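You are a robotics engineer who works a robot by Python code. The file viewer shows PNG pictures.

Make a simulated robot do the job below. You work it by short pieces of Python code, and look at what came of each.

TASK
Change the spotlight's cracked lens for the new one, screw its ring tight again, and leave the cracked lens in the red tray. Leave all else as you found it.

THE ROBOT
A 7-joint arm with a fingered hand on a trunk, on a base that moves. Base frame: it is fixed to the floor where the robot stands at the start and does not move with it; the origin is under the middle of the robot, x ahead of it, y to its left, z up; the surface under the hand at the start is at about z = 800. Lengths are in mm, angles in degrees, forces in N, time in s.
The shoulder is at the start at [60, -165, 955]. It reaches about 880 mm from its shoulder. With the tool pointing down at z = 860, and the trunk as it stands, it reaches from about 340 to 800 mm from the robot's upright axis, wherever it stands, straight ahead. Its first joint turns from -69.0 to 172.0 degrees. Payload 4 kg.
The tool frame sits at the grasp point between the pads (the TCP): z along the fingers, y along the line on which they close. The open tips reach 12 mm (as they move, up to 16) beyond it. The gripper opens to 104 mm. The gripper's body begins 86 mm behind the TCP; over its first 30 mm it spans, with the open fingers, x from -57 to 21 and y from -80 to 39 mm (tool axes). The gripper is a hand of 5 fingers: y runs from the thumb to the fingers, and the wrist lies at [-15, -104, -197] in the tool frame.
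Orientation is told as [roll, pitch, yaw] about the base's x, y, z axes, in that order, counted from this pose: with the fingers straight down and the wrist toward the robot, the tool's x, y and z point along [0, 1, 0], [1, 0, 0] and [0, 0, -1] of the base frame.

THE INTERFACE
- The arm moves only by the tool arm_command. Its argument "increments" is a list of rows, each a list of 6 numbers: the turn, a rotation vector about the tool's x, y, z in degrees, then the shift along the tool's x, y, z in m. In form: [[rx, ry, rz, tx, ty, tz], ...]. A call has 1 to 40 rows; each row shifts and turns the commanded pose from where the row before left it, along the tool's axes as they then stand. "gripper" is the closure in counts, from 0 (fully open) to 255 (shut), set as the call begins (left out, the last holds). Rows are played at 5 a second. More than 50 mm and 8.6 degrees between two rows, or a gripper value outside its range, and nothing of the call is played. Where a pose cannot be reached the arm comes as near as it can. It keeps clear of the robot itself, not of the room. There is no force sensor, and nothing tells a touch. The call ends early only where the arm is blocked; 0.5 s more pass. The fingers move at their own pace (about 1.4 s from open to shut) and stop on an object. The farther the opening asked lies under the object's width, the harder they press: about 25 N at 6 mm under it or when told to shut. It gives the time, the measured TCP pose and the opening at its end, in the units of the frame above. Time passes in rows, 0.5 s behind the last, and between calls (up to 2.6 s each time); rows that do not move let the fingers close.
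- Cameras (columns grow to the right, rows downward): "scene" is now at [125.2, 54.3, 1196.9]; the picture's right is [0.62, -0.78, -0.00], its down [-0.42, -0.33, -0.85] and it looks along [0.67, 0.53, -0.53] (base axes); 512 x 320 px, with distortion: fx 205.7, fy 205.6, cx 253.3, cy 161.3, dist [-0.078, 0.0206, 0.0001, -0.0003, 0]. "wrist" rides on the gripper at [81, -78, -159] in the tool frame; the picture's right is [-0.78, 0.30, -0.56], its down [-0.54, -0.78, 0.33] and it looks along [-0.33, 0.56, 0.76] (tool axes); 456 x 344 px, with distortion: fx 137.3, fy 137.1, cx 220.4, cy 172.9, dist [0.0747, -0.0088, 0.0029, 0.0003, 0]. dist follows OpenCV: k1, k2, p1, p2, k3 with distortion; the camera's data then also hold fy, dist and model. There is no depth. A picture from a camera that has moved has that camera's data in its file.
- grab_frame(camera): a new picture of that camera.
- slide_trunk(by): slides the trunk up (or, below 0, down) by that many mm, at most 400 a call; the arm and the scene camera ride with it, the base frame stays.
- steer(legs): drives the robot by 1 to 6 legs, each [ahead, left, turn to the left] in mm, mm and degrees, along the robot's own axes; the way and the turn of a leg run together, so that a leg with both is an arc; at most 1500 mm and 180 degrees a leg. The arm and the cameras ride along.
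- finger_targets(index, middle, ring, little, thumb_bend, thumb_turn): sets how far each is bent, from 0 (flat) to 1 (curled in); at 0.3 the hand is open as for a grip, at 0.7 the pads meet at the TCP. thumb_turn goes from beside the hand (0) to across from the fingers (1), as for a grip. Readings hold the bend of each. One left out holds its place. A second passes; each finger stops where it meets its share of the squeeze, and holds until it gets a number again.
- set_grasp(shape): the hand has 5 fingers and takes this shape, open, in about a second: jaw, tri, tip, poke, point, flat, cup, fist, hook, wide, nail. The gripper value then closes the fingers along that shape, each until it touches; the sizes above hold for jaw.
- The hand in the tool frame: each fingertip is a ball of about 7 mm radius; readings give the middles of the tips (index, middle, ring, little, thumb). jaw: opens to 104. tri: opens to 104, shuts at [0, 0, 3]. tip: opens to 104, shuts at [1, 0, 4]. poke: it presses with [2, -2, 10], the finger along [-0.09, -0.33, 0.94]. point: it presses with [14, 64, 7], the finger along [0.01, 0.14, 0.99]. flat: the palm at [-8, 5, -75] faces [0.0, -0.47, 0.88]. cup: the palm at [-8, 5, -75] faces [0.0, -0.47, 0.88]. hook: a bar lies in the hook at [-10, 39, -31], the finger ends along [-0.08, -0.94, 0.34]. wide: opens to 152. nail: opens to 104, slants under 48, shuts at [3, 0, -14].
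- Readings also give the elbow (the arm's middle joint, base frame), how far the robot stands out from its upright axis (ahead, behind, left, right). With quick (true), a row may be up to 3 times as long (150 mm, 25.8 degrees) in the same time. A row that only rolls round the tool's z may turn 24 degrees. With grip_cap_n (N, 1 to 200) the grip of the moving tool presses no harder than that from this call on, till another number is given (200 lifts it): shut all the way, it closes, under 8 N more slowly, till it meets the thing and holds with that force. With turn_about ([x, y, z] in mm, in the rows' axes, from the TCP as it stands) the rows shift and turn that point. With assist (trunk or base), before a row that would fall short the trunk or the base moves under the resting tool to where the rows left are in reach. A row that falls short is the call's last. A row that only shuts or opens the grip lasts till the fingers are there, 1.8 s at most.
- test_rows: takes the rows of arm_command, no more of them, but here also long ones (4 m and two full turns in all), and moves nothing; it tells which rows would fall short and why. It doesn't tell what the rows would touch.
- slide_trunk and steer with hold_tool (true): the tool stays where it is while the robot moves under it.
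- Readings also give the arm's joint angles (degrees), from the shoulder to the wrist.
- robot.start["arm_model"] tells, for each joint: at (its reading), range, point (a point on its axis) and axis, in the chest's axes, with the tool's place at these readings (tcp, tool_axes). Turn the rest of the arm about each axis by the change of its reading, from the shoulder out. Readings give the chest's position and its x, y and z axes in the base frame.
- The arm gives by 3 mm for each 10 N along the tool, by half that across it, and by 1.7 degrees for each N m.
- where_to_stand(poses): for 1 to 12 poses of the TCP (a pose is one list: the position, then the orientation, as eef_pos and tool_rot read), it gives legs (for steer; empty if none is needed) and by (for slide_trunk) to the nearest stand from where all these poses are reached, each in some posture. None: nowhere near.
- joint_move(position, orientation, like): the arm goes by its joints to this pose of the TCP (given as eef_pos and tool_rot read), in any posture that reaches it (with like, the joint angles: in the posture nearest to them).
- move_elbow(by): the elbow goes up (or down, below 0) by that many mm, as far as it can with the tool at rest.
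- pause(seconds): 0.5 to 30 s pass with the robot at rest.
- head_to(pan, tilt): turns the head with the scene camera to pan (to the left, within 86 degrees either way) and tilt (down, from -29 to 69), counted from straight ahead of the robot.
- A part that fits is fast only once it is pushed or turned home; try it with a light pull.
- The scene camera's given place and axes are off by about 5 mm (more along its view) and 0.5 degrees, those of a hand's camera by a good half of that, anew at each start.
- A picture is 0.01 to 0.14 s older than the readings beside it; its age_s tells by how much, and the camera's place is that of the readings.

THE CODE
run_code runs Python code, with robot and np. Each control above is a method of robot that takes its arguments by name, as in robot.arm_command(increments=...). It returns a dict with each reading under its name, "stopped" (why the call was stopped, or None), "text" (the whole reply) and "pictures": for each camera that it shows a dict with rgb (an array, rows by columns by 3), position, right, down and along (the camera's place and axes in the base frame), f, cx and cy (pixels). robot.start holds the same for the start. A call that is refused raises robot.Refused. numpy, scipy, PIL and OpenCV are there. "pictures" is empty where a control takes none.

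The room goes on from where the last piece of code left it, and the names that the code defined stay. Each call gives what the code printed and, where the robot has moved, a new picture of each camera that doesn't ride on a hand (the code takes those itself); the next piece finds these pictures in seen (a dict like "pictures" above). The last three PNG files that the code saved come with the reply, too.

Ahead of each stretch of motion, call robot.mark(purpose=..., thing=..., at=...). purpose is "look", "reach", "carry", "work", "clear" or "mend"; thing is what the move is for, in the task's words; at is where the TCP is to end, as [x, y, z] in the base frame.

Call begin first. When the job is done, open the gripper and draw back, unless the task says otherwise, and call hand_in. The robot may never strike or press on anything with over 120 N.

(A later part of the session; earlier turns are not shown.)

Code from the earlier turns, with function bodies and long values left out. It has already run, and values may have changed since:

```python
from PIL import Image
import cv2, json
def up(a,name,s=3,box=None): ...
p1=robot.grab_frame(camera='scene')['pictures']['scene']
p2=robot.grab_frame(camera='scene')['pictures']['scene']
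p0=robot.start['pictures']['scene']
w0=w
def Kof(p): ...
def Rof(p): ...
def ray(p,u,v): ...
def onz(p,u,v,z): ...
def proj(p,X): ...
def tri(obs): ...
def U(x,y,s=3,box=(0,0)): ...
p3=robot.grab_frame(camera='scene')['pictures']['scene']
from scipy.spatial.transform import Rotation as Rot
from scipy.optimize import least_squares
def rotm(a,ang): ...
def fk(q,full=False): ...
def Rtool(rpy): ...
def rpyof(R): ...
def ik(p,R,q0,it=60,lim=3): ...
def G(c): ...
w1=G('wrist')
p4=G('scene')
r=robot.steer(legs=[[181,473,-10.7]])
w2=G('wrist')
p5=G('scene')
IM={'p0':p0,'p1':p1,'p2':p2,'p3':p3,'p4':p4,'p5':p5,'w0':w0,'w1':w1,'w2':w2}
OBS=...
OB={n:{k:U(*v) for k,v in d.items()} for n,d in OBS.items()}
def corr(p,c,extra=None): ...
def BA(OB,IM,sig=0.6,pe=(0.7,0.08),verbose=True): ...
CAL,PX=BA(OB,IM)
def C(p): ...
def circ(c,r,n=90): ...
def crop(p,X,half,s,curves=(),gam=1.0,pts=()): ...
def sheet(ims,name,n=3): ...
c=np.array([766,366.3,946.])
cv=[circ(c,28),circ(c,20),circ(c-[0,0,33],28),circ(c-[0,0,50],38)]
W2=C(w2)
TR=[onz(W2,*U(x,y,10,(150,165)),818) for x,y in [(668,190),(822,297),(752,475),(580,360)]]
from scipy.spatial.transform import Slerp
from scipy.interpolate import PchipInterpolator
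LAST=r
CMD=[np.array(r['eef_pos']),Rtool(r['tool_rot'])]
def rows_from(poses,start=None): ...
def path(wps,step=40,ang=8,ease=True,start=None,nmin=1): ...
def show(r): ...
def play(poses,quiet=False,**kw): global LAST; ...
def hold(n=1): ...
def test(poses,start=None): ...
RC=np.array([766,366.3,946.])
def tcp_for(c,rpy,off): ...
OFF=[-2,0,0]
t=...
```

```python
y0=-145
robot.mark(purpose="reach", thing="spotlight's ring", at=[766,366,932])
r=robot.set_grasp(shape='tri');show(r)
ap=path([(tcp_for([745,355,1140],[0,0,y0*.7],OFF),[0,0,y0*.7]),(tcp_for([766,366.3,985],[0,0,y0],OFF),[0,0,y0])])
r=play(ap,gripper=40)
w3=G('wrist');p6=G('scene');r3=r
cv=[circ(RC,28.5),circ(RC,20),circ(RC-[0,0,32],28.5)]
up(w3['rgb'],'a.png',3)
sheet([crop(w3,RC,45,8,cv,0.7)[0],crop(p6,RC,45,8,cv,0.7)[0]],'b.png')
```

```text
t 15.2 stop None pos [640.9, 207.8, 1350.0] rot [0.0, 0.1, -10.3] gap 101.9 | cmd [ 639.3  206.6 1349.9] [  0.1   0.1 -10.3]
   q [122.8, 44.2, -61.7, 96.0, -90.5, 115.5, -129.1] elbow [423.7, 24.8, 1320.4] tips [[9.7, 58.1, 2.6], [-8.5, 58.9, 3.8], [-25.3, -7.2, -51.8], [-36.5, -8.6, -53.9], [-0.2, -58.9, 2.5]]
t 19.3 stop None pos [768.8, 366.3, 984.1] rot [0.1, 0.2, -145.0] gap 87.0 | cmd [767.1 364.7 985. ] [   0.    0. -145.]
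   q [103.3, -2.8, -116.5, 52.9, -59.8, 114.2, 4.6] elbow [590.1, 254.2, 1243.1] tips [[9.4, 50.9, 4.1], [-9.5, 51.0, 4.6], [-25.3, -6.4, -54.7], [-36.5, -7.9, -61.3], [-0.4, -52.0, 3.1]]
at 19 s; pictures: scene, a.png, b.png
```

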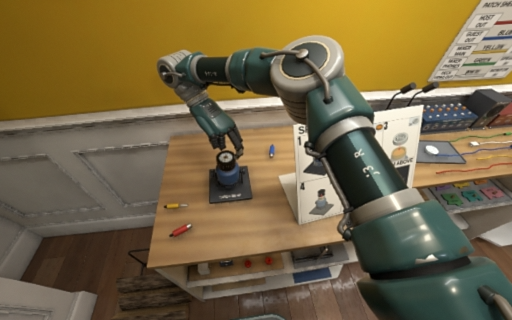

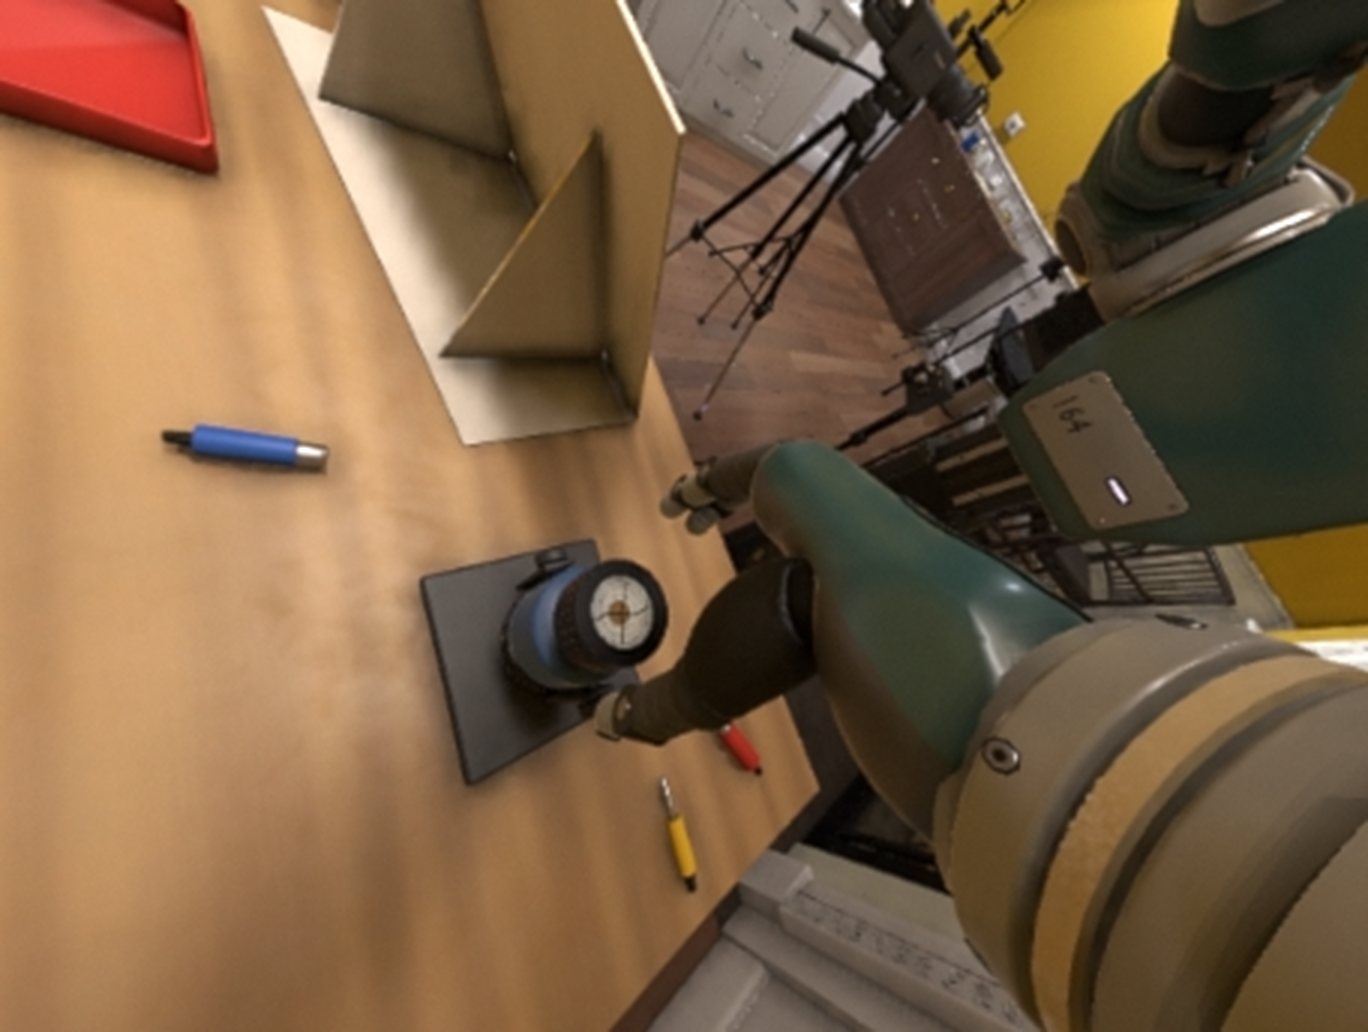

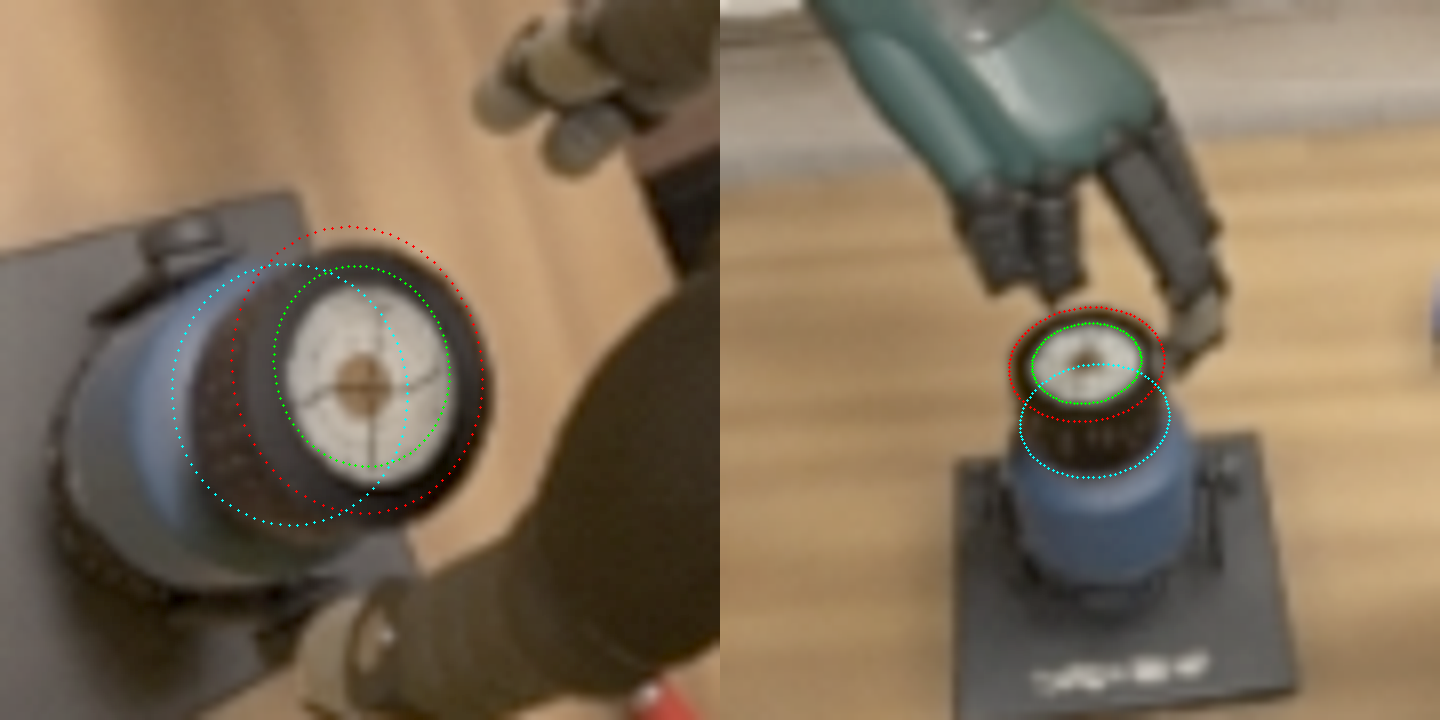

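```python
def blob(p,uv,half,thr=None):
    """centroid of the bright disc round uv (holes filled), sub-pixel"""
    from scipy import ndimage as ni
    s=8;x0=int(uv[0])-half;y0=int(uv[1])-half
    g=np.array(Image.fromarray(p['rgb']).crop((x0,y0,x0+2*half,y0+2*half)).resize((2*half*s,)*2,Image.BICUBIC)).astype(float)[...,2]
    if thr is None: thr=(np.percentile(g[half*s-24:half*s+24,half*s-40:half*s+40],90)+g.min())/2
    m=ni.binary_fill_holes(ni.binary_closing(g>thr,iterations=6));lab,n=ni.label(m);m=lab==lab[half*s,half*s]
    cn=max(cv2.findContours(m.astype(np.uint8),cv2.RETR_EXTERNAL,cv2.CHAIN_APPROX_NONE)[0],key=len)[:,0]
    return (cn+.5)/s-.5+[x0,y0]
for k,p in [('w3',w3),('p6',p6),('p5',p5),('w2',w2),('w1',w1),('p4',p4)]:
    uv=proj(C(p),RC)[0]+([1.5,2.5] if k=='w3' else 0)
    cn=blob(p,uv,20 if k=='w3' else 14)
    X=np.array([onz(C(p),*a,945) for a in cn[::4]])
    s=least_squares(lambda x:np.hypot(X[:,0]-x[0],X[:,1]-x[1])-x[2],[766,366,20],loss='soft_l1');print(k,s.x,np.std(s.fun).round(2))
ims=[]
for n,uv in [('bBR',(421,579)),('bBL',(470,784)),('bFR',(594,540)),('TL',(685,131)),('BL',(637,421)),('foot',(465,443)),('tFL',(819,790)),('tray',(217,170))]:
    u,v=U(*uv);x0=int(u)-10;y0=int(v)-10
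    im=np.array(Image.fromarray(w3['rgb']).crop((x0,y0,x0+20,y0+20)).resize((300,300),Image.BICUBIC))
    cv2.drawMarker(im,(int((u-x0+.5)*15),int((v-y0+.5)*15)),(0,255,0),cv2.MARKER_CROSS,12,1)
    if n in PX:
        a=proj(C(w3),PX[n])[0];cv2.drawMarker(im,(int((a[0]-x0+.5)*15),int((a[1]-y0+.5)*15)),(255,0,0),cv2.MARKER_CROSS,12,1)
    ims.append(im)
sheet(ims,'a.png',4)
def tipsw(r): return np.array(r['eef_pos'])+np.array(r['fingertips'])@Rtool(r['tool_rot']).T
def ball(p,X,rad):
    d=X-C(p)['position'];d/=np.linalg.norm(d);a=np.cross(d,[0,0,1]);a/=np.linalg.norm(a);b=np.cross(d,a);t=np.linspace(0,2*np.pi,40)
    return X+rad*(np.outer(np.cos(t),a)+np.outer(np.sin(t),b))
T=tipsw(r3)
sheet([crop(w3,T[0],20,16,[ball(w3,t,7) for t in T[:2]],0.7)[0],crop(w3,T[4],20,16,[ball(w3,T[4],7)],0.7)[0],crop(p6,T[1],20,16,[ball(p6,t,7) for t in T],0.7)[0]],'b.png')
```

```text
w3 [765.7 370.2  18.9] 0.32
p6 [766.4 365.9  19. ] 0.45
p5 [766.  366.3  19.2] 0.53
w2 [764.5 365.7  19.9] 0.25
w1 [764.9 364.   19.3] 0.46
p4 [765.7 365.8  19.1] 0.41
at 19 s; pictures: a.png, b.png
```

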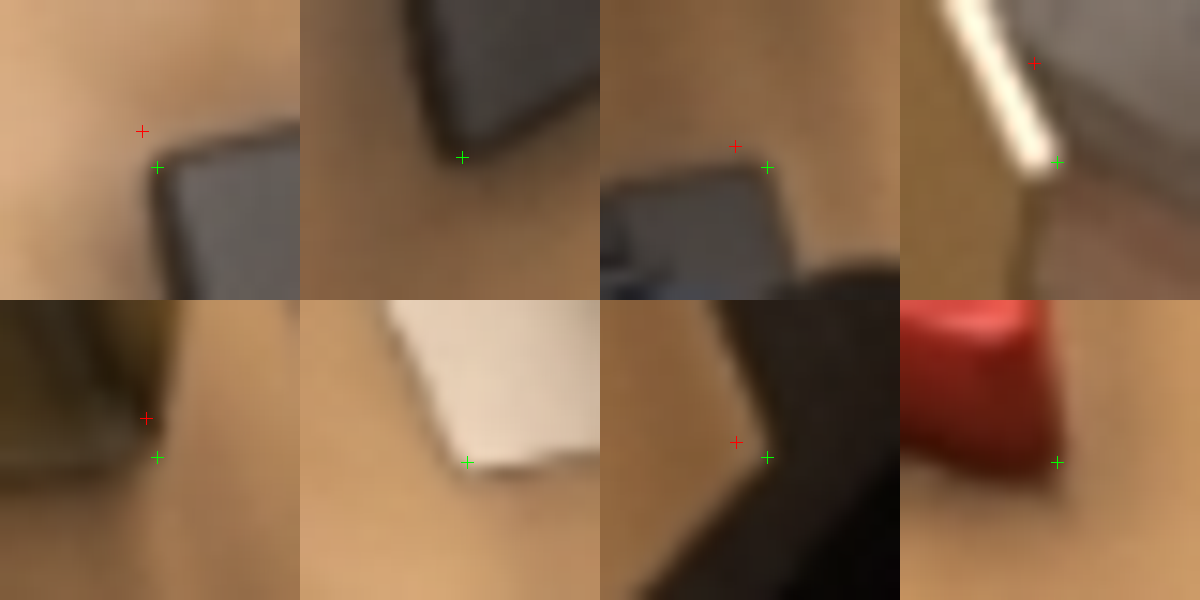

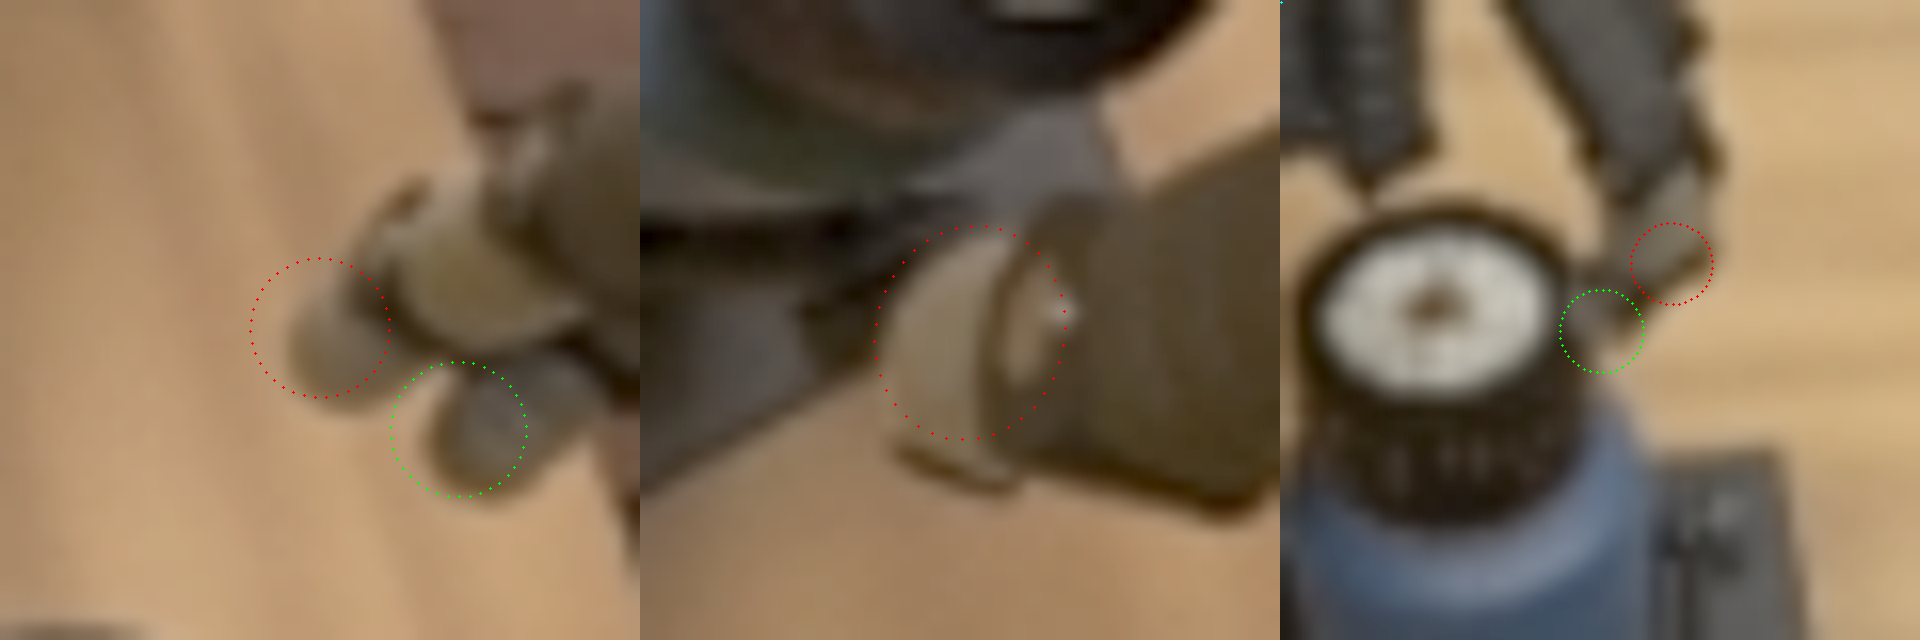

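```python
IM['w3']=w3;IM['p6']=p6
for n,uv in [('bBR',(421,579)),('bFR',(594,540)),('TL',(684,131)),('BL',(637,421)),('tFL',(819,790))]: OB[n]['w3']=U(*uv)
OB['bBL']={'w3':U(469,784),'w2':U(457,113,14,(85,155)),'p5':U(126,411,14,(200,140))}
OB['foot']={'w3':U(464,444),'w2':U(135,358,10,(150,165)),'p5':U(833,526)}
OB['bplug']['w3']=U(246,446)
OB['yplug']['w3']=U(681,846)
def discC(p,uv,half,z):
    cn=blob(p,uv,half);X=np.array([onz(C(p),*a,z) for a in cn[::4]])
    s=least_squares(lambda x:np.hypot(X[:,0]-x[0],X[:,1]-x[1])-x[2],[X[:,0].mean(),X[:,1].mean(),20],loss='soft_l1');return s.x
for k in ['w3','p6','p5','w2','w1','p4']:
    p=IM[k];uv=proj(C(p),RC)[0]+([1.5,2.5] if k=='w3' else 0)
    x=discC(p,uv,20 if k=='w3' else 14,945);OB['ring'][k]=tuple(proj(C(p),[x[0],x[1],945])[0])
CAL,PX=BA(OB,IM,pe=(0.8,0.1))
for k in ['w3','p6','p5','w2']:
    p=IM[k];print(k,discC(p,proj(C(p),PX['ring'])[0],20 if k=='w3' else 14,945))
RC=PX['ring'].copy()
cv=[circ(RC,28.5),circ(RC,19),circ(RC-[0,0,32],28.5)]
sheet([crop(w3,RC,40,8,cv+[ball(w3,t,7) for t in T[:2]],0.7)[0],crop(p6,RC,40,8,cv+[ball(p6,t,7) for t in T[:2]],0.7)[0]],'b.png')
```

```text
cost 28.32135059097479 [-1.21, 3.54, -1.67, 0.56, 0.0, 0.33] [0.32, 0.76, -1.35, -0.26, 0.2, 0.1]
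ring [765.3 368.6 943.2] {'p0': [0.4, 0.1], 'p1': [0.1, -0.1], 'p4': [-0.0, 0.1], 'w1': [0.2, -0.1], 'w2': [0.1, -0.1], 'p5': [0.2, 0.0], 'w3': [0.3, 0.3], 'p6': [0.0, 0.3]}
TL [ 706.3  197.7 1067. ] {'p0': [0.5, 0.2], 'p1': [-0.1, 0.3], 'w1': [-0.2, 0.0], 'w2': [-0.2, -0.3], 'p5': [-0.2, 0.2], 'w3': [0.1, -0.2]}
TR [ 679.6 -220.7 1067. ] {'p2': [-0.1, -0.2], 'p1': [0.1, 0.3], 'w0': [-0.0, 0.4], 'w1': [-0.2, -0.2], 'p5': [-0.3, -0.3], 'w2': [0.2, 0.3]}
BL [557.8 206.7 806.3] {'p0': [-0.4, -0.9], 'p1': [-0.1, 0.0], 'w0': [0.5, 0.5], 'w1': [-0.2, 0.3], 'w2': [-0.9, -0.1], 'p5': [-0.2, 0.1], 'w3': [-0.0, -0.7]}
BR [ 531.5 -211.   805.1] {'p2': [0.2, -0.2], 'p1': [-0.4, -0.3], 'w0': [0.1, 0.4], 'w1': [-0.1, 0.3], 'p5': [-0.3, 0.1]}
tFL [572.6 647.2 799.8] {'p0': [-0.8, -0.6], 'p3': [0.0, -0.1], 'p4': [0.3, 0.1], 'p5': [-0.0, 0.1], 'w3': [-0.7, -0.1]}
tBL [1094.   551.9  799.9] {'w1': [-0.1, -0.3], 'w2': [0.5, -0.1], 'p5': [0.1, -0.0], 'p4': [-0.4, 0.1]}
tC [ 428.4 -137.9  800.4] {'p1': [-0.7, -0.1], 'w0': [0.5, 0.1], 'w1': [0.4, 0.3], 'w2': [0.2, 0.2], 'p5': [-0.1, 0.4]}
bFL [711.3 447.8 811.9] {'p0': [-0.3, 0.2], 'p3': [0.2, -0.1], 'p1': [-0.2, 0.0], 'p4': [0.1, -0.2], 'w1': [0.2, 0.1], 'w2': [-0.3, -0.4], 'p5': [0.5, 0.2]}
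bFR [685.7 313.1 812. ] {'p0': [0.5, 1.2], 'p1': [-0.2, 0.1], 'w0': [-0.3, -0.2], 'w1': [-0.0, 0.1], 'w2': [-0.2, 0.7], 'p5': [0.1, -0.4], 'p4': [0.2, -0.4], 'w3': [-0.7, -0.1]}
bBR [820.1 289.3 811.8] {'p0': [0.2, 0.0], 'w2': [-0.1, -0.2], 'p5': [0.1, 0.1], 'w3': [0.1, 0.1]}
rplug [644.  547.9 812.8] {'p0': [-0.3, -0.2], 'p1': [-0.2, 0.2], 'p3': [-0.2, -0.0], 'p4': [0.1, -0.2], 'p5': [-0.2, -0.1], 'w2': [0.6, 0.1]}
yplug [735.1 563.8 810.2] {'p0': [0.3, 0.1], 'p1': [0.6, -0.1], 'p3': [-0.0, 0.0], 'p4': [-0.1, 0.2], 'p5': [-0.2, 0.1], 'w2': [0.1, 0.3], 'w3': [0.6, 0.3]}
bplug [869.2 173.3 814.6] {'p5': [-0.3, 0.2], 'w2': [-0.2, 0.1], 'w3': [-0.1, -0.2]}
lens [ 664.6 -463.8  817.7] {'p1': [0.0, 0.2], 'p2': [-0.1, -0.0], 'w1': [0.2, -0.4], 'w2': [-0.2, -0.0], 'p5': [0.2, 0.1]}
mFR [ 568.2 -553.4  808.2] {'p1': [-0.1, -0.0], 'p2': [0.1, 0.1], 'p5': [0.2, -0.2], 'w2': [-0.3, -0.1]}
mBL [ 757.5 -373.6  811. ] {'p1': [0.4, 0.1], 'p2': [-0.0, -0.1], 'w0': [-0.4, -0.1], 'w1': [-0.0, -0.3]}
mFL [ 642.2 -329.9  810.1] {'p1': [0.5, -0.9], 'p2': [0.3, 0.5], 'w0': [-0.3, -0.4], 'w1': [-0.3, -0.1]}
green [ 653.1 -277.7  811.5] {'p1': [0.4, 0.2], 'p2': [-0.2, 0.1], 'w0': [0.1, -0.4], 'w1': [-0.0, 0.2]}
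bBL [844.4 423.1 814.4] {'w3': [-0.0, 0.1], 'w2': [-0.1, 0.1], 'p5': [0.1, -0.1]}
foot [747.7 194.1 804.8] {'w3': [-0.1, -0.1], 'w2': [-0.3, -0.2], 'p5': [0.2, 0.0]}
w3 [766.7 368.2  18.9]
p6 [765.2 368.5  18.9]
p5 [764.9 368.9  19.2]
w2 [764.7 368.1  19.9]
at 19 s; pictures: b.png
```

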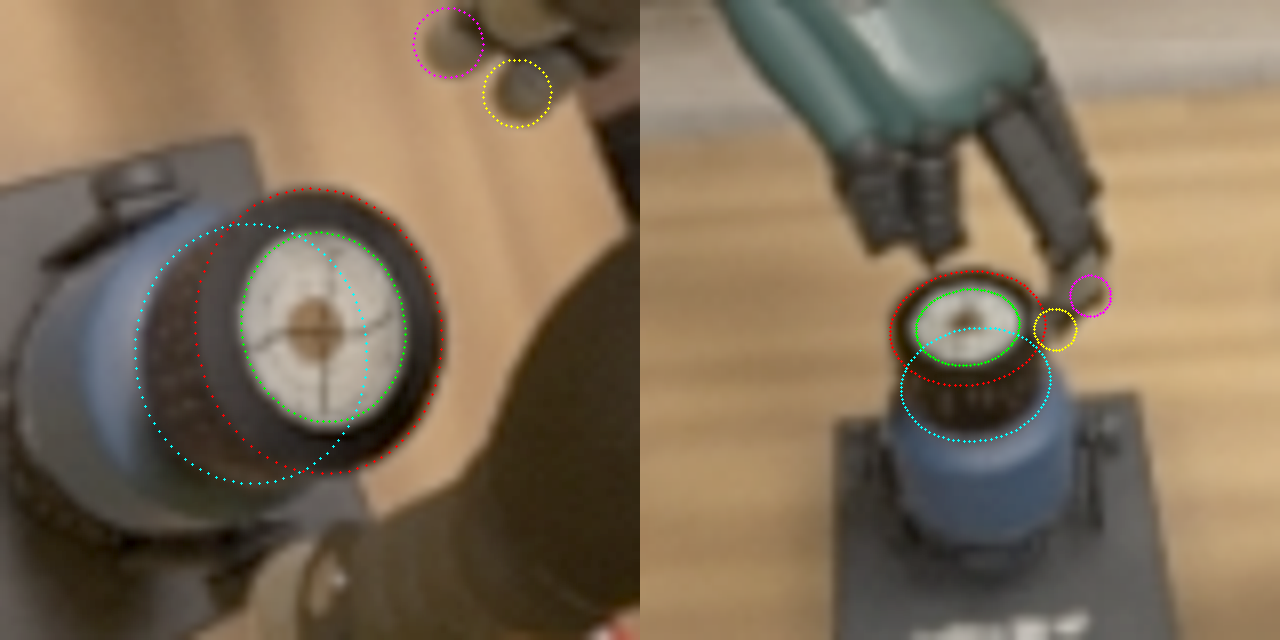

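```python
CMD[0]=CMD[0]+[1.6,1.4,-0.5]
AXC=np.array([766.0,368.4])
def at(z,yaw,c=None): 
    c=AXC if c is None else c
    return (np.array([c[0],c[1],z]),Rtool([0,0,yaw]))
r=play(path([at(933,-145)],step=20),gripper=55)
robot.mark(purpose="work", thing="spotlight's ring", at=[766,368,933])
r=play(hold(1),gripper=255)
w4=G('wrist');p7=G('scene');r4=r
def fitc(r,idx=(0,1,4),rad=None):
    T=tipsw(r)[list(idx)]
    s=least_squares(lambda x:np.hypot(T[:,0]-x[0],T[:,1]-x[1])-x[2],[T[:,0].mean(),T[:,1].mean(),30]);return s.x,T[:,2]
print(fitc(r))
sheet([crop(w4,RC,45,8,[],0.7)[0],crop(p7,RC,45,8,[],0.7)[0]],'b.png')
```

```text
t 21.0 stop None pos [763.5, 369.6, 933.3] rot [0.0, 0.2, -145.1] gap 79.8 | cmd [766.  368.4 933. ] [   0.    0. -145.]
   q [94.6, -1.0, -107.9, 54.0, -70.5, 114.8, 8.2] elbow [591.5, 242.6, 1192.7] tips [[9.7, 47.1, 3.8], [-9.2, 47.9, 4.0], [-25.3, -6.4, -54.7], [-35.5, -7.8, -62.2], [-0.1, -49.1, 2.6]]
t 22.5 stop None pos [763.2, 369.4, 933.4] rot [0.0, 0.2, -145.1] gap 52.1 | cmd [766.  368.4 933. ] [   0.    0. -145.]
   q [94.6, -1.0, -107.9, 54.0, -70.5, 114.8, 8.2] elbow [591.5, 242.6, 1192.7] tips [[8.9, 33.7, 4.1], [-9.0, 32.5, 4.1], [-25.5, -7.1, -56.2], [-35.5, -7.8, -62.2], [0.6, -34.3, 3.2]]
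(array([764.4, 367.6,  34.3]), array([929.2, 929.2, 930.3]))
at 23 s; pictures: scene, b.png
```

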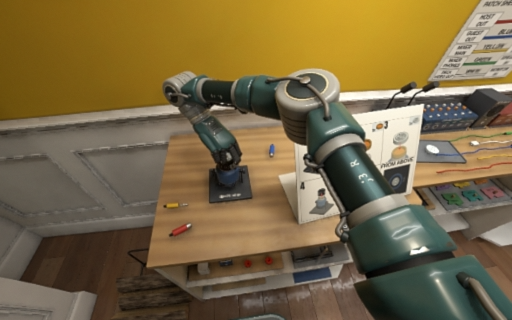

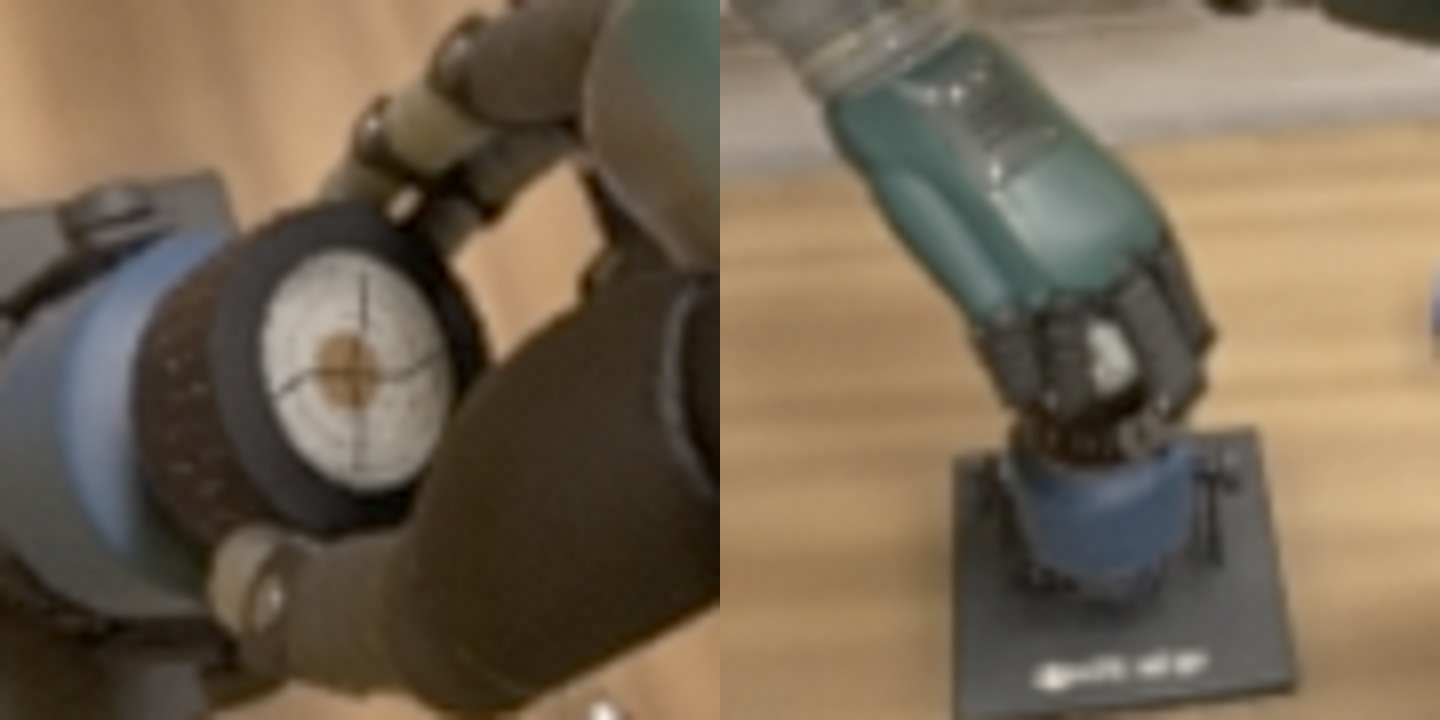

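```python
WT={'position':np.array([81,-78,-159.]),'f':137.3,'fy':137.1,'cx':220.4,'cy':172.9,'dist':w3['dist']}
def camtool(p,r):
    R=Rtool(r['tool_rot']);o=np.array(r['eef_pos']);return R.T@(p['position']-o),Rof(p)@R
print(camtool(w3,r3),camtool(w4,r4)[0]); print(np.round(camtool(w3,r3)[1],4).tolist(),np.round(camtool(w4,r4)[1],4).tolist())
for z in (943,945): 
    x=discC(w4,proj(C(w4),RC)[0],24,z);print(z,x,Rtool(r4['tool_rot']).T@(np.array([x[0],x[1],z])-r4['eef_pos']))
    x=discC(w3,proj(C(w3),RC)[0],20,z);print(z,x,Rtool(r3['tool_rot']).T@(np.array([x[0],x[1],z])-r3['eef_pos']))
print(r4['text'])
for n in ['bBR','bFR','bBL','foot','bplug']: print(n,proj(C(w4),PX[n])[0]*3+1)
im=np.array(Image.fromarray(w4['rgb']).resize((456*3,344*3),Image.LANCZOS))
for n in PX:
    a=(proj(C(w4),PX[n])[0]+.5)*3-.5
    if abs(a).max()<3000: cv2.drawMarker(im,(int(a[0]),int(a[1])),(0,255,0),cv2.MARKER_CROSS,10,1)
Image.fromarray(im).save('a.png')
```

```text
(array([  81.7,  -78.8, -158.7]), array([[-0.8,  0.3, -0.6],
       [-0.5, -0.8,  0.3],
       [-0.3,  0.6,  0.8]])) [  82.   -79.4 -160. ]
[[-0.7742, 0.2947, -0.5601], [-0.5352, -0.7774, 0.3306], [-0.3379, 0.5557, 0.7596]] [[-0.7754, 0.2951, -0.5582], [-0.5351, -0.7765, 0.3328], [-0.3352, 0.5567, 0.76]]
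943 [766.3 368.4  18.5] [ 2.6 -2.  -9.6]
943 [765.6 368.5  19. ] [-3.7  1.6 41.1]
945 [767.8 368.1  18.3] [  3.6  -3.1 -11.6]
945 [766.7 368.2  18.9] [-2.8  0.7 39.1]
clock: 22.5
eef_pos: [763.2, 369.4, 933.4]
tool_rot: [0.0, 0.2, -145.1]
finger_gap: 52.1
shape: tri
bend: [0.5, 0.5, 0.95, 0.96, 0.49, 1.0]
fingertips: [[8.9, 33.7, 4.1], [-9.0, 32.5, 4.1], [-25.5, -7.1, -56.2], [-35.5, -7.8, -62.2], [0.6, -34.3, 3.2]]
joint angles: [94.6, -1.0, -107.9, 54.0, -70.5, 114.8, 8.2]
elbow: [591.5, 242.6, 1192.7]
joints allow a turn about the tool's z of: [170.0, -180.0]
trunk travel left (down, up): [-668.0, 242.0]
robot x, y, heading: [224.9, 455.5, -10.4]
stands out: [670.0, 240.0, 240.0, 240.0]
chest position: [228.6, 450.1, 1170.9]
chest axes: [[0.9839, -0.1787, -0.0031], [0.1787, 0.9839, 0.0008], [0.0029, -0.0014, 1.0]]
head pan, tilt: [-8.1, 48.0]
bBR [420.1 559.5]
bFR [611.2 520.6]
bBL [477. 799.]
foot [467.7 409.8]
bplug [209.1 397. ]
at 23 s; pictures: a.png
```

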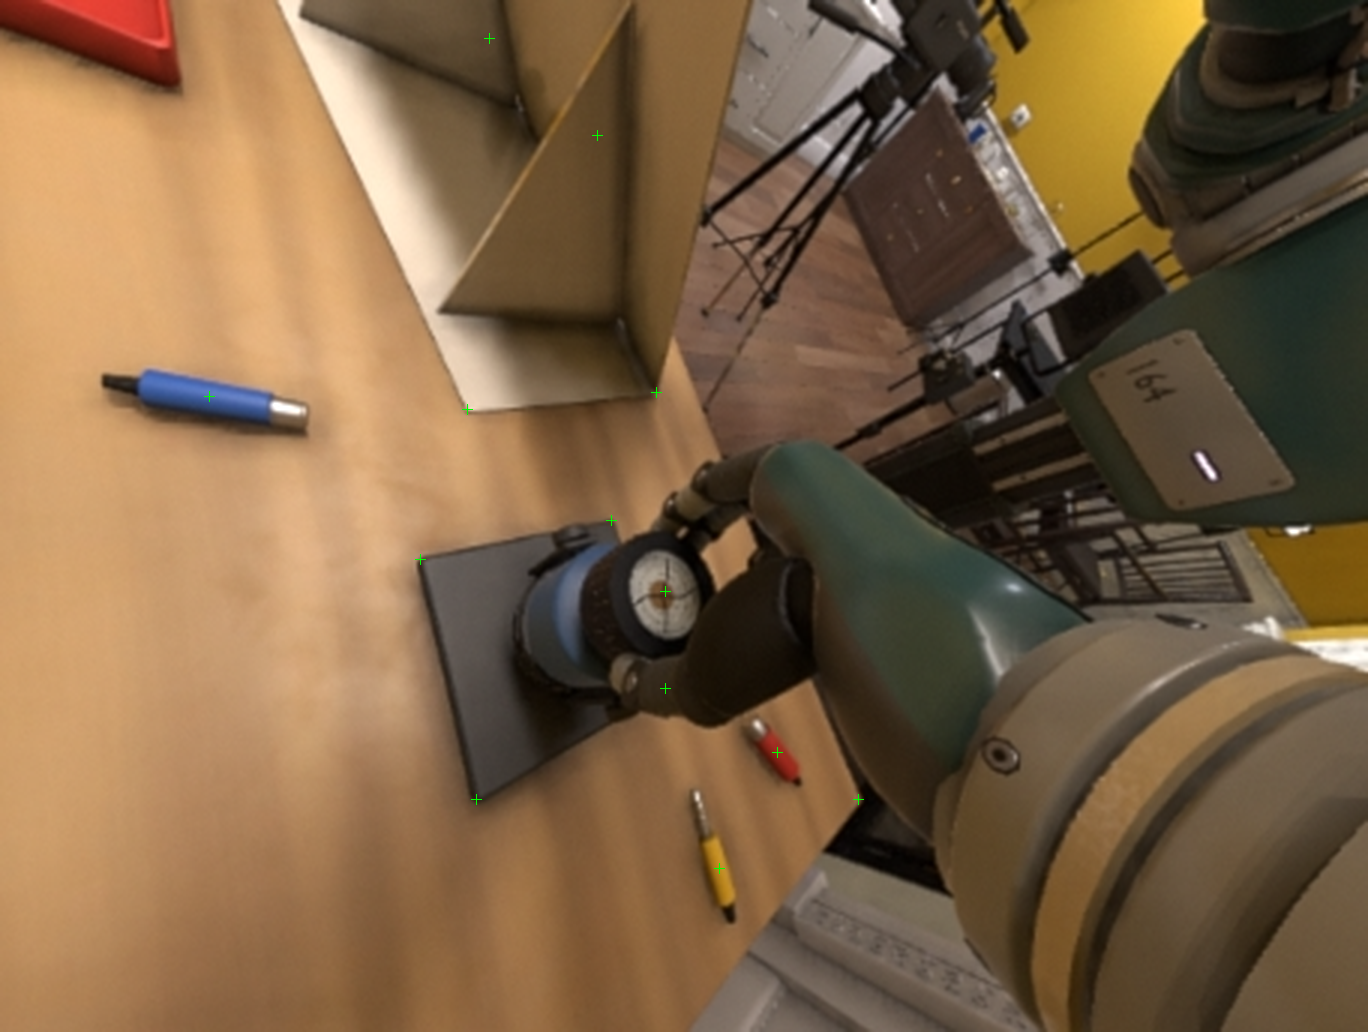

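```python
def roll(angs,dz=0.0,about=(0,0,0),quiet=False,**kw):
    """turn about the vertical (positive = anticlockwise from above), rising dz mm in all"""
    global LAST
    tot=float(np.sum(np.abs(angs)))
    rows=[[0,0,-float(a),0,0,-dz*abs(a)/tot/1000] for a in angs]
    if any(about): kw['turn_about']=[float(x) for x in about]
    r=robot.arm_command(increments=rows,**kw);LAST=r
    ab=np.array(about,float);c=CMD[0]+CMD[1]@ab
    CMD[1]=CMD[1]@Rot.from_rotvec([0,0,-np.sum(angs)],degrees=True).as_matrix();CMD[0]=c-CMD[1]@ab+CMD[1]@[0,0,-dz]
    if r['stopped']: print(r['text'])
    if not quiet: show(r)
    return r
CMD[0]=np.array([764.7,369.6,933.2])
r=roll([4,8,12,12,12,12],dz=0.5,about=(1.5,-0.2,0))
def look(name='b.png',X=None,half=45,s=8,cv=()):
    X=RC if X is None else X
    w_=G('wrist');p_=G('scene')
    sheet([crop(w_,X,half,s,cv,0.7)[0],crop(p_,X,half,s,cv,0.7)[0]],name);return w_,p_
BASE=np.array([PX[n] for n in ('bFL','bFR','bBR','bBL')])
def poly(P,n=20): return np.vstack([np.linspace(P[i],P[(i+1)%len(P)],n) for i in range(len(P))])
w5,p8=look(cv=[poly(BASE)]);r5=r;print(fitc(r))
```

```text
t 24.2 stop None pos [763.8, 369.0, 932.6] rot [-0.1, 0.2, -84.8] gap 44.5 | cmd [764.2 368.2 933.7] [  0.   0. -85.]
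   q [103.9, 4.1, -115.3, 83.4, -91.5, 100.0, -30.6] elbow [581.2, 216.2, 1247.6] tips [[9.0, 32.9, 3.5], [-9.1, 31.7, 4.3], [-24.5, -5.5, -65.3], [-37.0, -6.2, -70.0], [-0.3, -33.0, 2.7]]
(array([765.9, 368.9,  33.4]), array([929. , 928.2, 930. ]))
at 24 s; pictures: scene, b.png
```

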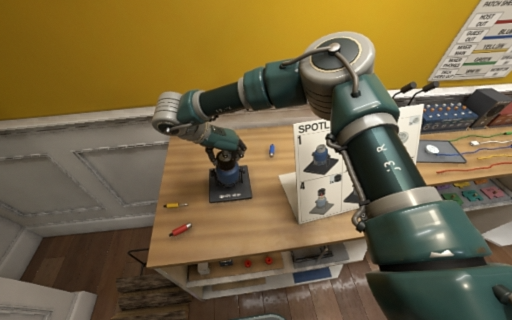

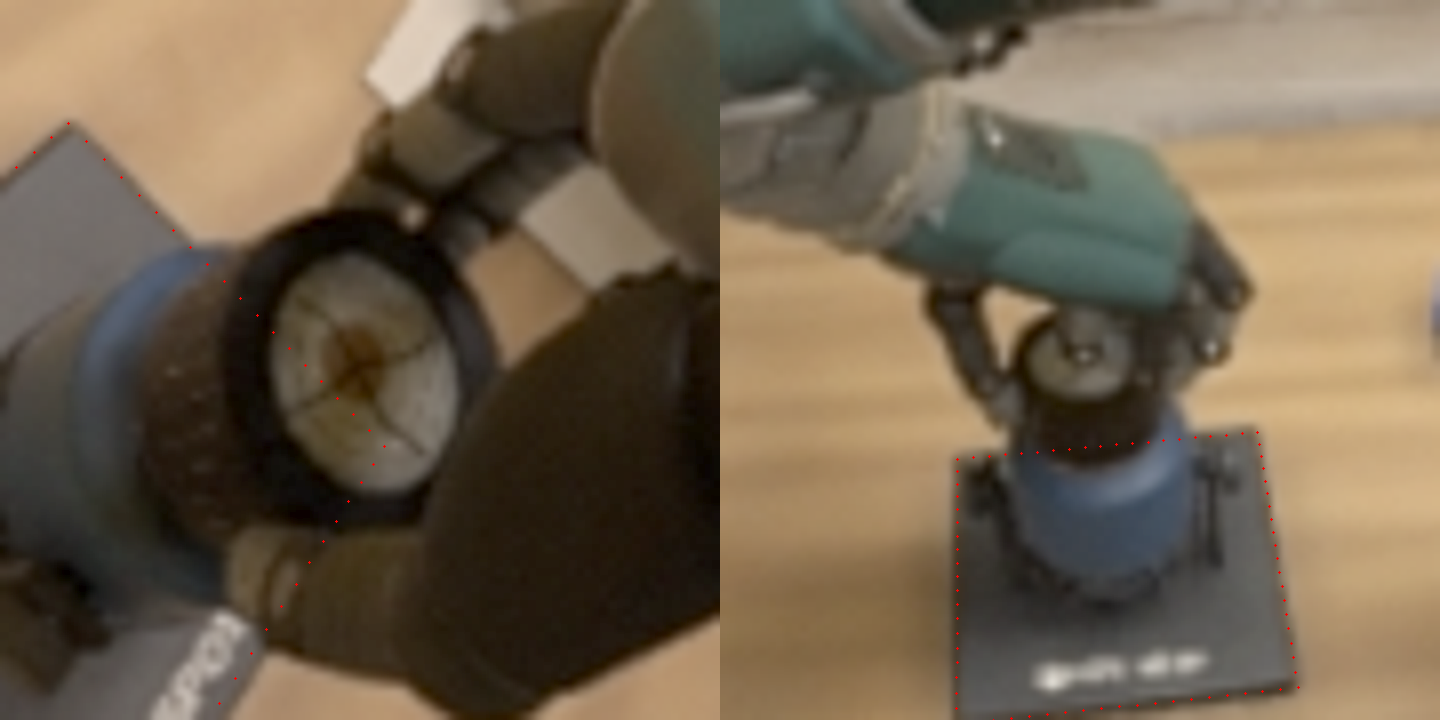

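```python
def enh(p,box,s=12,lo=5,hi=90):
    a=p['rgb'][box[1]:box[3],box[0]:box[2]].astype(float)
    a=np.clip((a-lo)/(hi-lo),0,1)*255
    return np.array(Image.fromarray(a.astype(np.uint8)).resize((a.shape[1]*s,a.shape[0]*s),Image.BICUBIC))
bx=(185,170,245,228)
sheet([enh(w4,bx),enh(w5,bx)],'a.png')
```

```text
at 24 s; pictures: a.png
```

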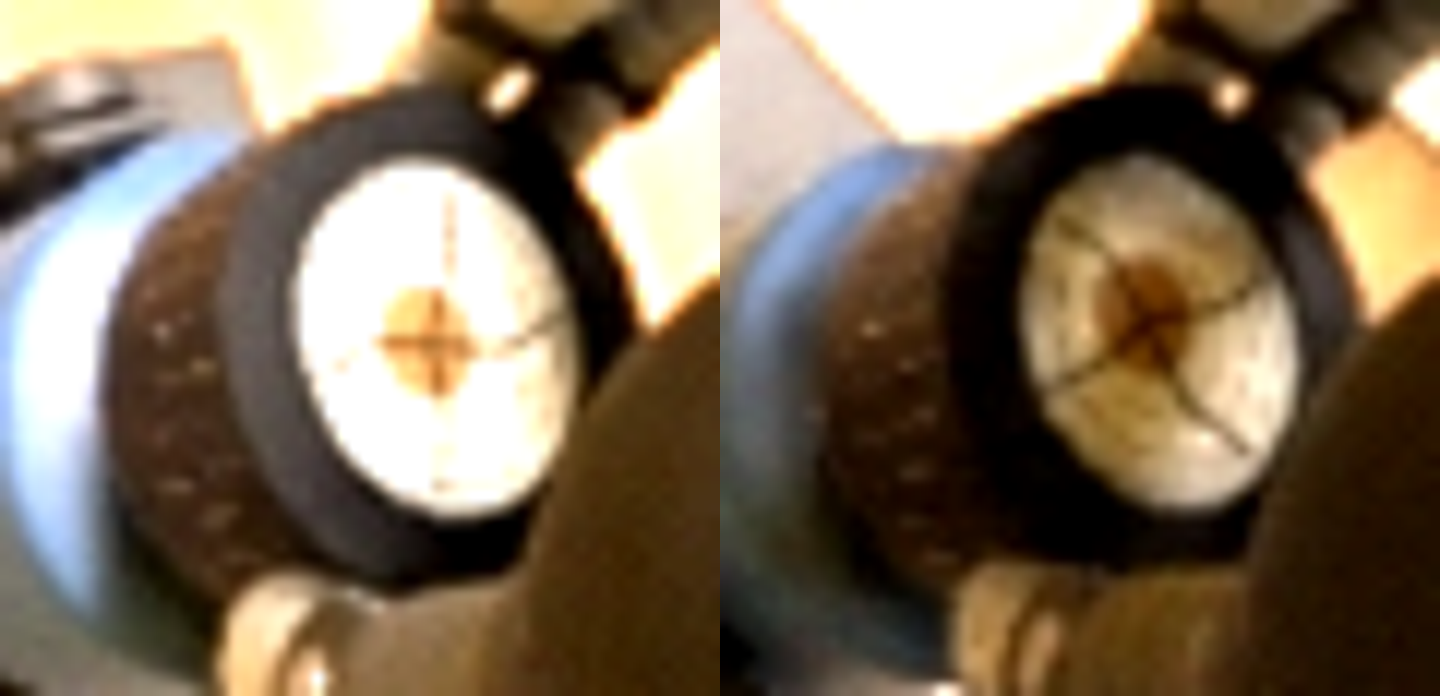

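```python
r=roll([14,20,20,20,20,16,10],dz=1.5,about=(1.0,-0.2,0))
w6,p9=look(cv=[poly(BASE),circ([766,368.4,944],19)]);r6=r;print(fitc(r))
print([l for l in r['text'].split('\n') if 'allow' in l])
sheet([enh(w4,bx,10),enh(w5,bx,10),enh(w6,bx,10)],'a.png')
```

```text
t 26.1 stop None pos [765.6, 367.3, 935.4] rot [0.0, 0.0, 35.0] gap 44.4 | cmd [766.  367.7 935.2] [ 0.  0. 35.]
   q [112.4, 30.3, -126.2, 105.1, -100.8, 29.4, -141.9] elbow [505.8, 77.8, 1277.6] tips [[9.0, 32.9, 3.5], [-9.1, 31.7, 4.3], [-24.5, -5.5, -65.3], [-36.7, -5.9, -71.4], [-0.3, -33.0, 2.7]]
(array([764.6, 369.2,  33.4]), array([931.9, 931.1, 932.7]))
["joints allow a turn about the tool's z of: [350.0, 0.0]"]
at 26 s; pictures: scene, b.png, a.png
```

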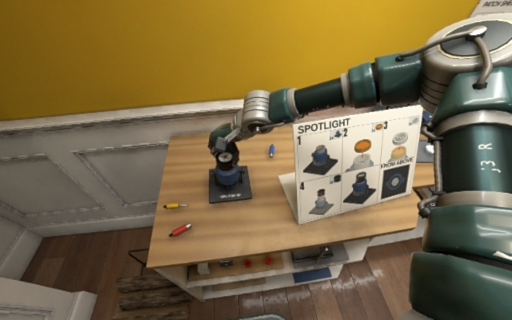

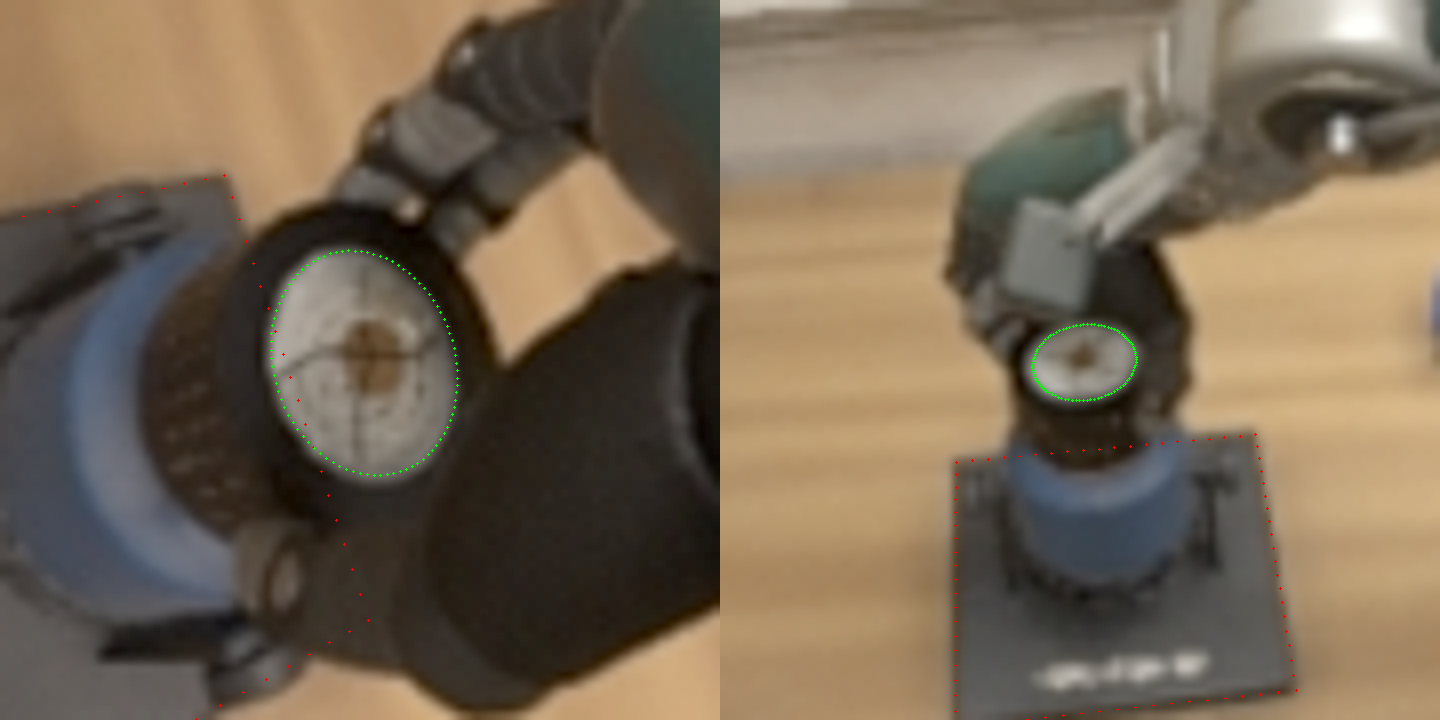

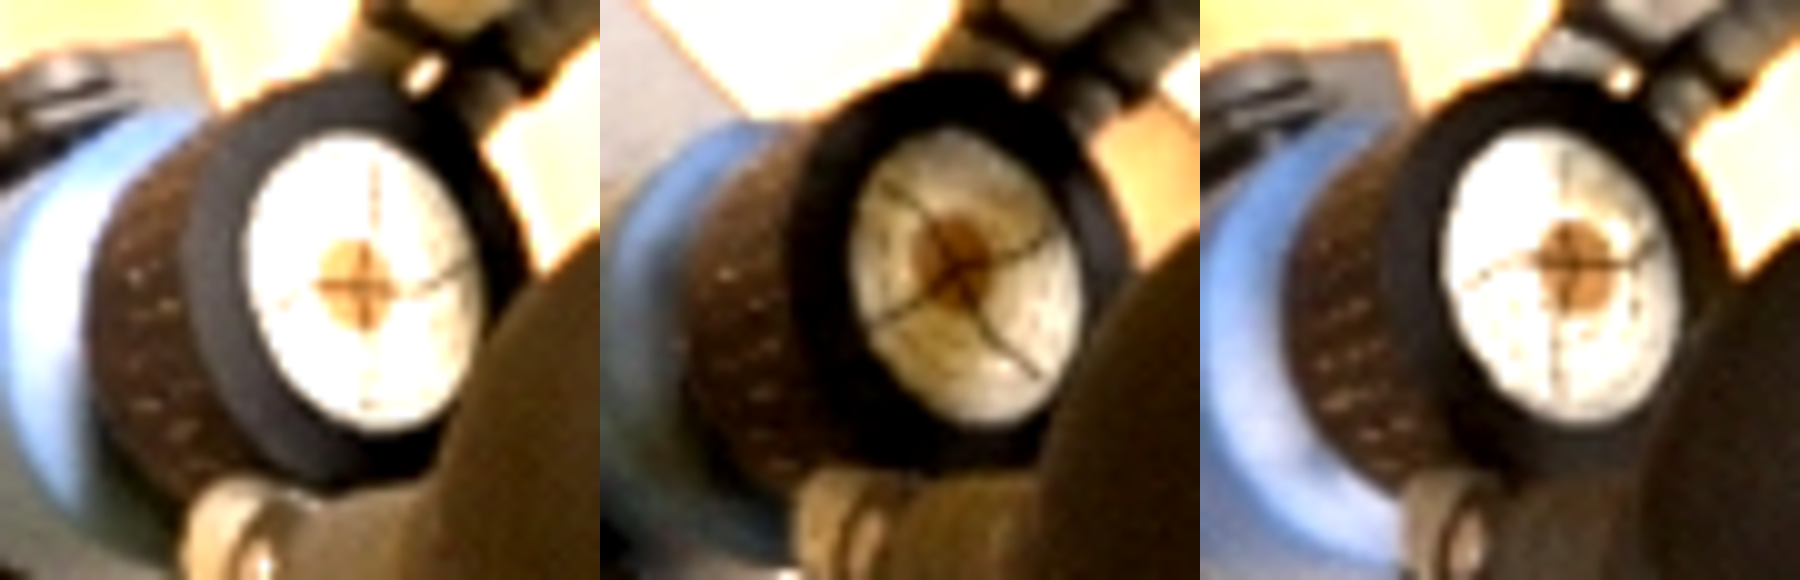

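```python
r=play([(CMD[0]+[0,0,2.5],CMD[1]),(CMD[0]+[0,0,5],CMD[1])])
w7,p10=look(cv=[poly(BASE),circ([766,368.4,944],19)]);r7=r;print(fitc(r))
sheet([enh(w6,bx,12,5,160),enh(w7,bx,12,5,160)],'a.png')
```

```text
t 26.7 stop None pos [766.1, 366.3, 936.0] rot [0.2, 0.1, 34.9] gap 43.7 | cmd [766.  367.7 940.2] [ 0.  0. 35.]
   q [112.6, 30.3, -126.1, 105.3, -100.6, 29.7, -141.9] elbow [505.2, 71.0, 1278.6] tips [[9.0, 32.9, 3.5], [-9.1, 31.7, 4.3], [-25.5, -3.8, -65.2], [-36.7, -5.9, -71.4], [-0.3, -33.0, 2.7]]
(array([765.1, 368.2,  33.4]), array([932.5, 931.6, 933.4]))
at 27 s; pictures: scene, b.png, a.png
```

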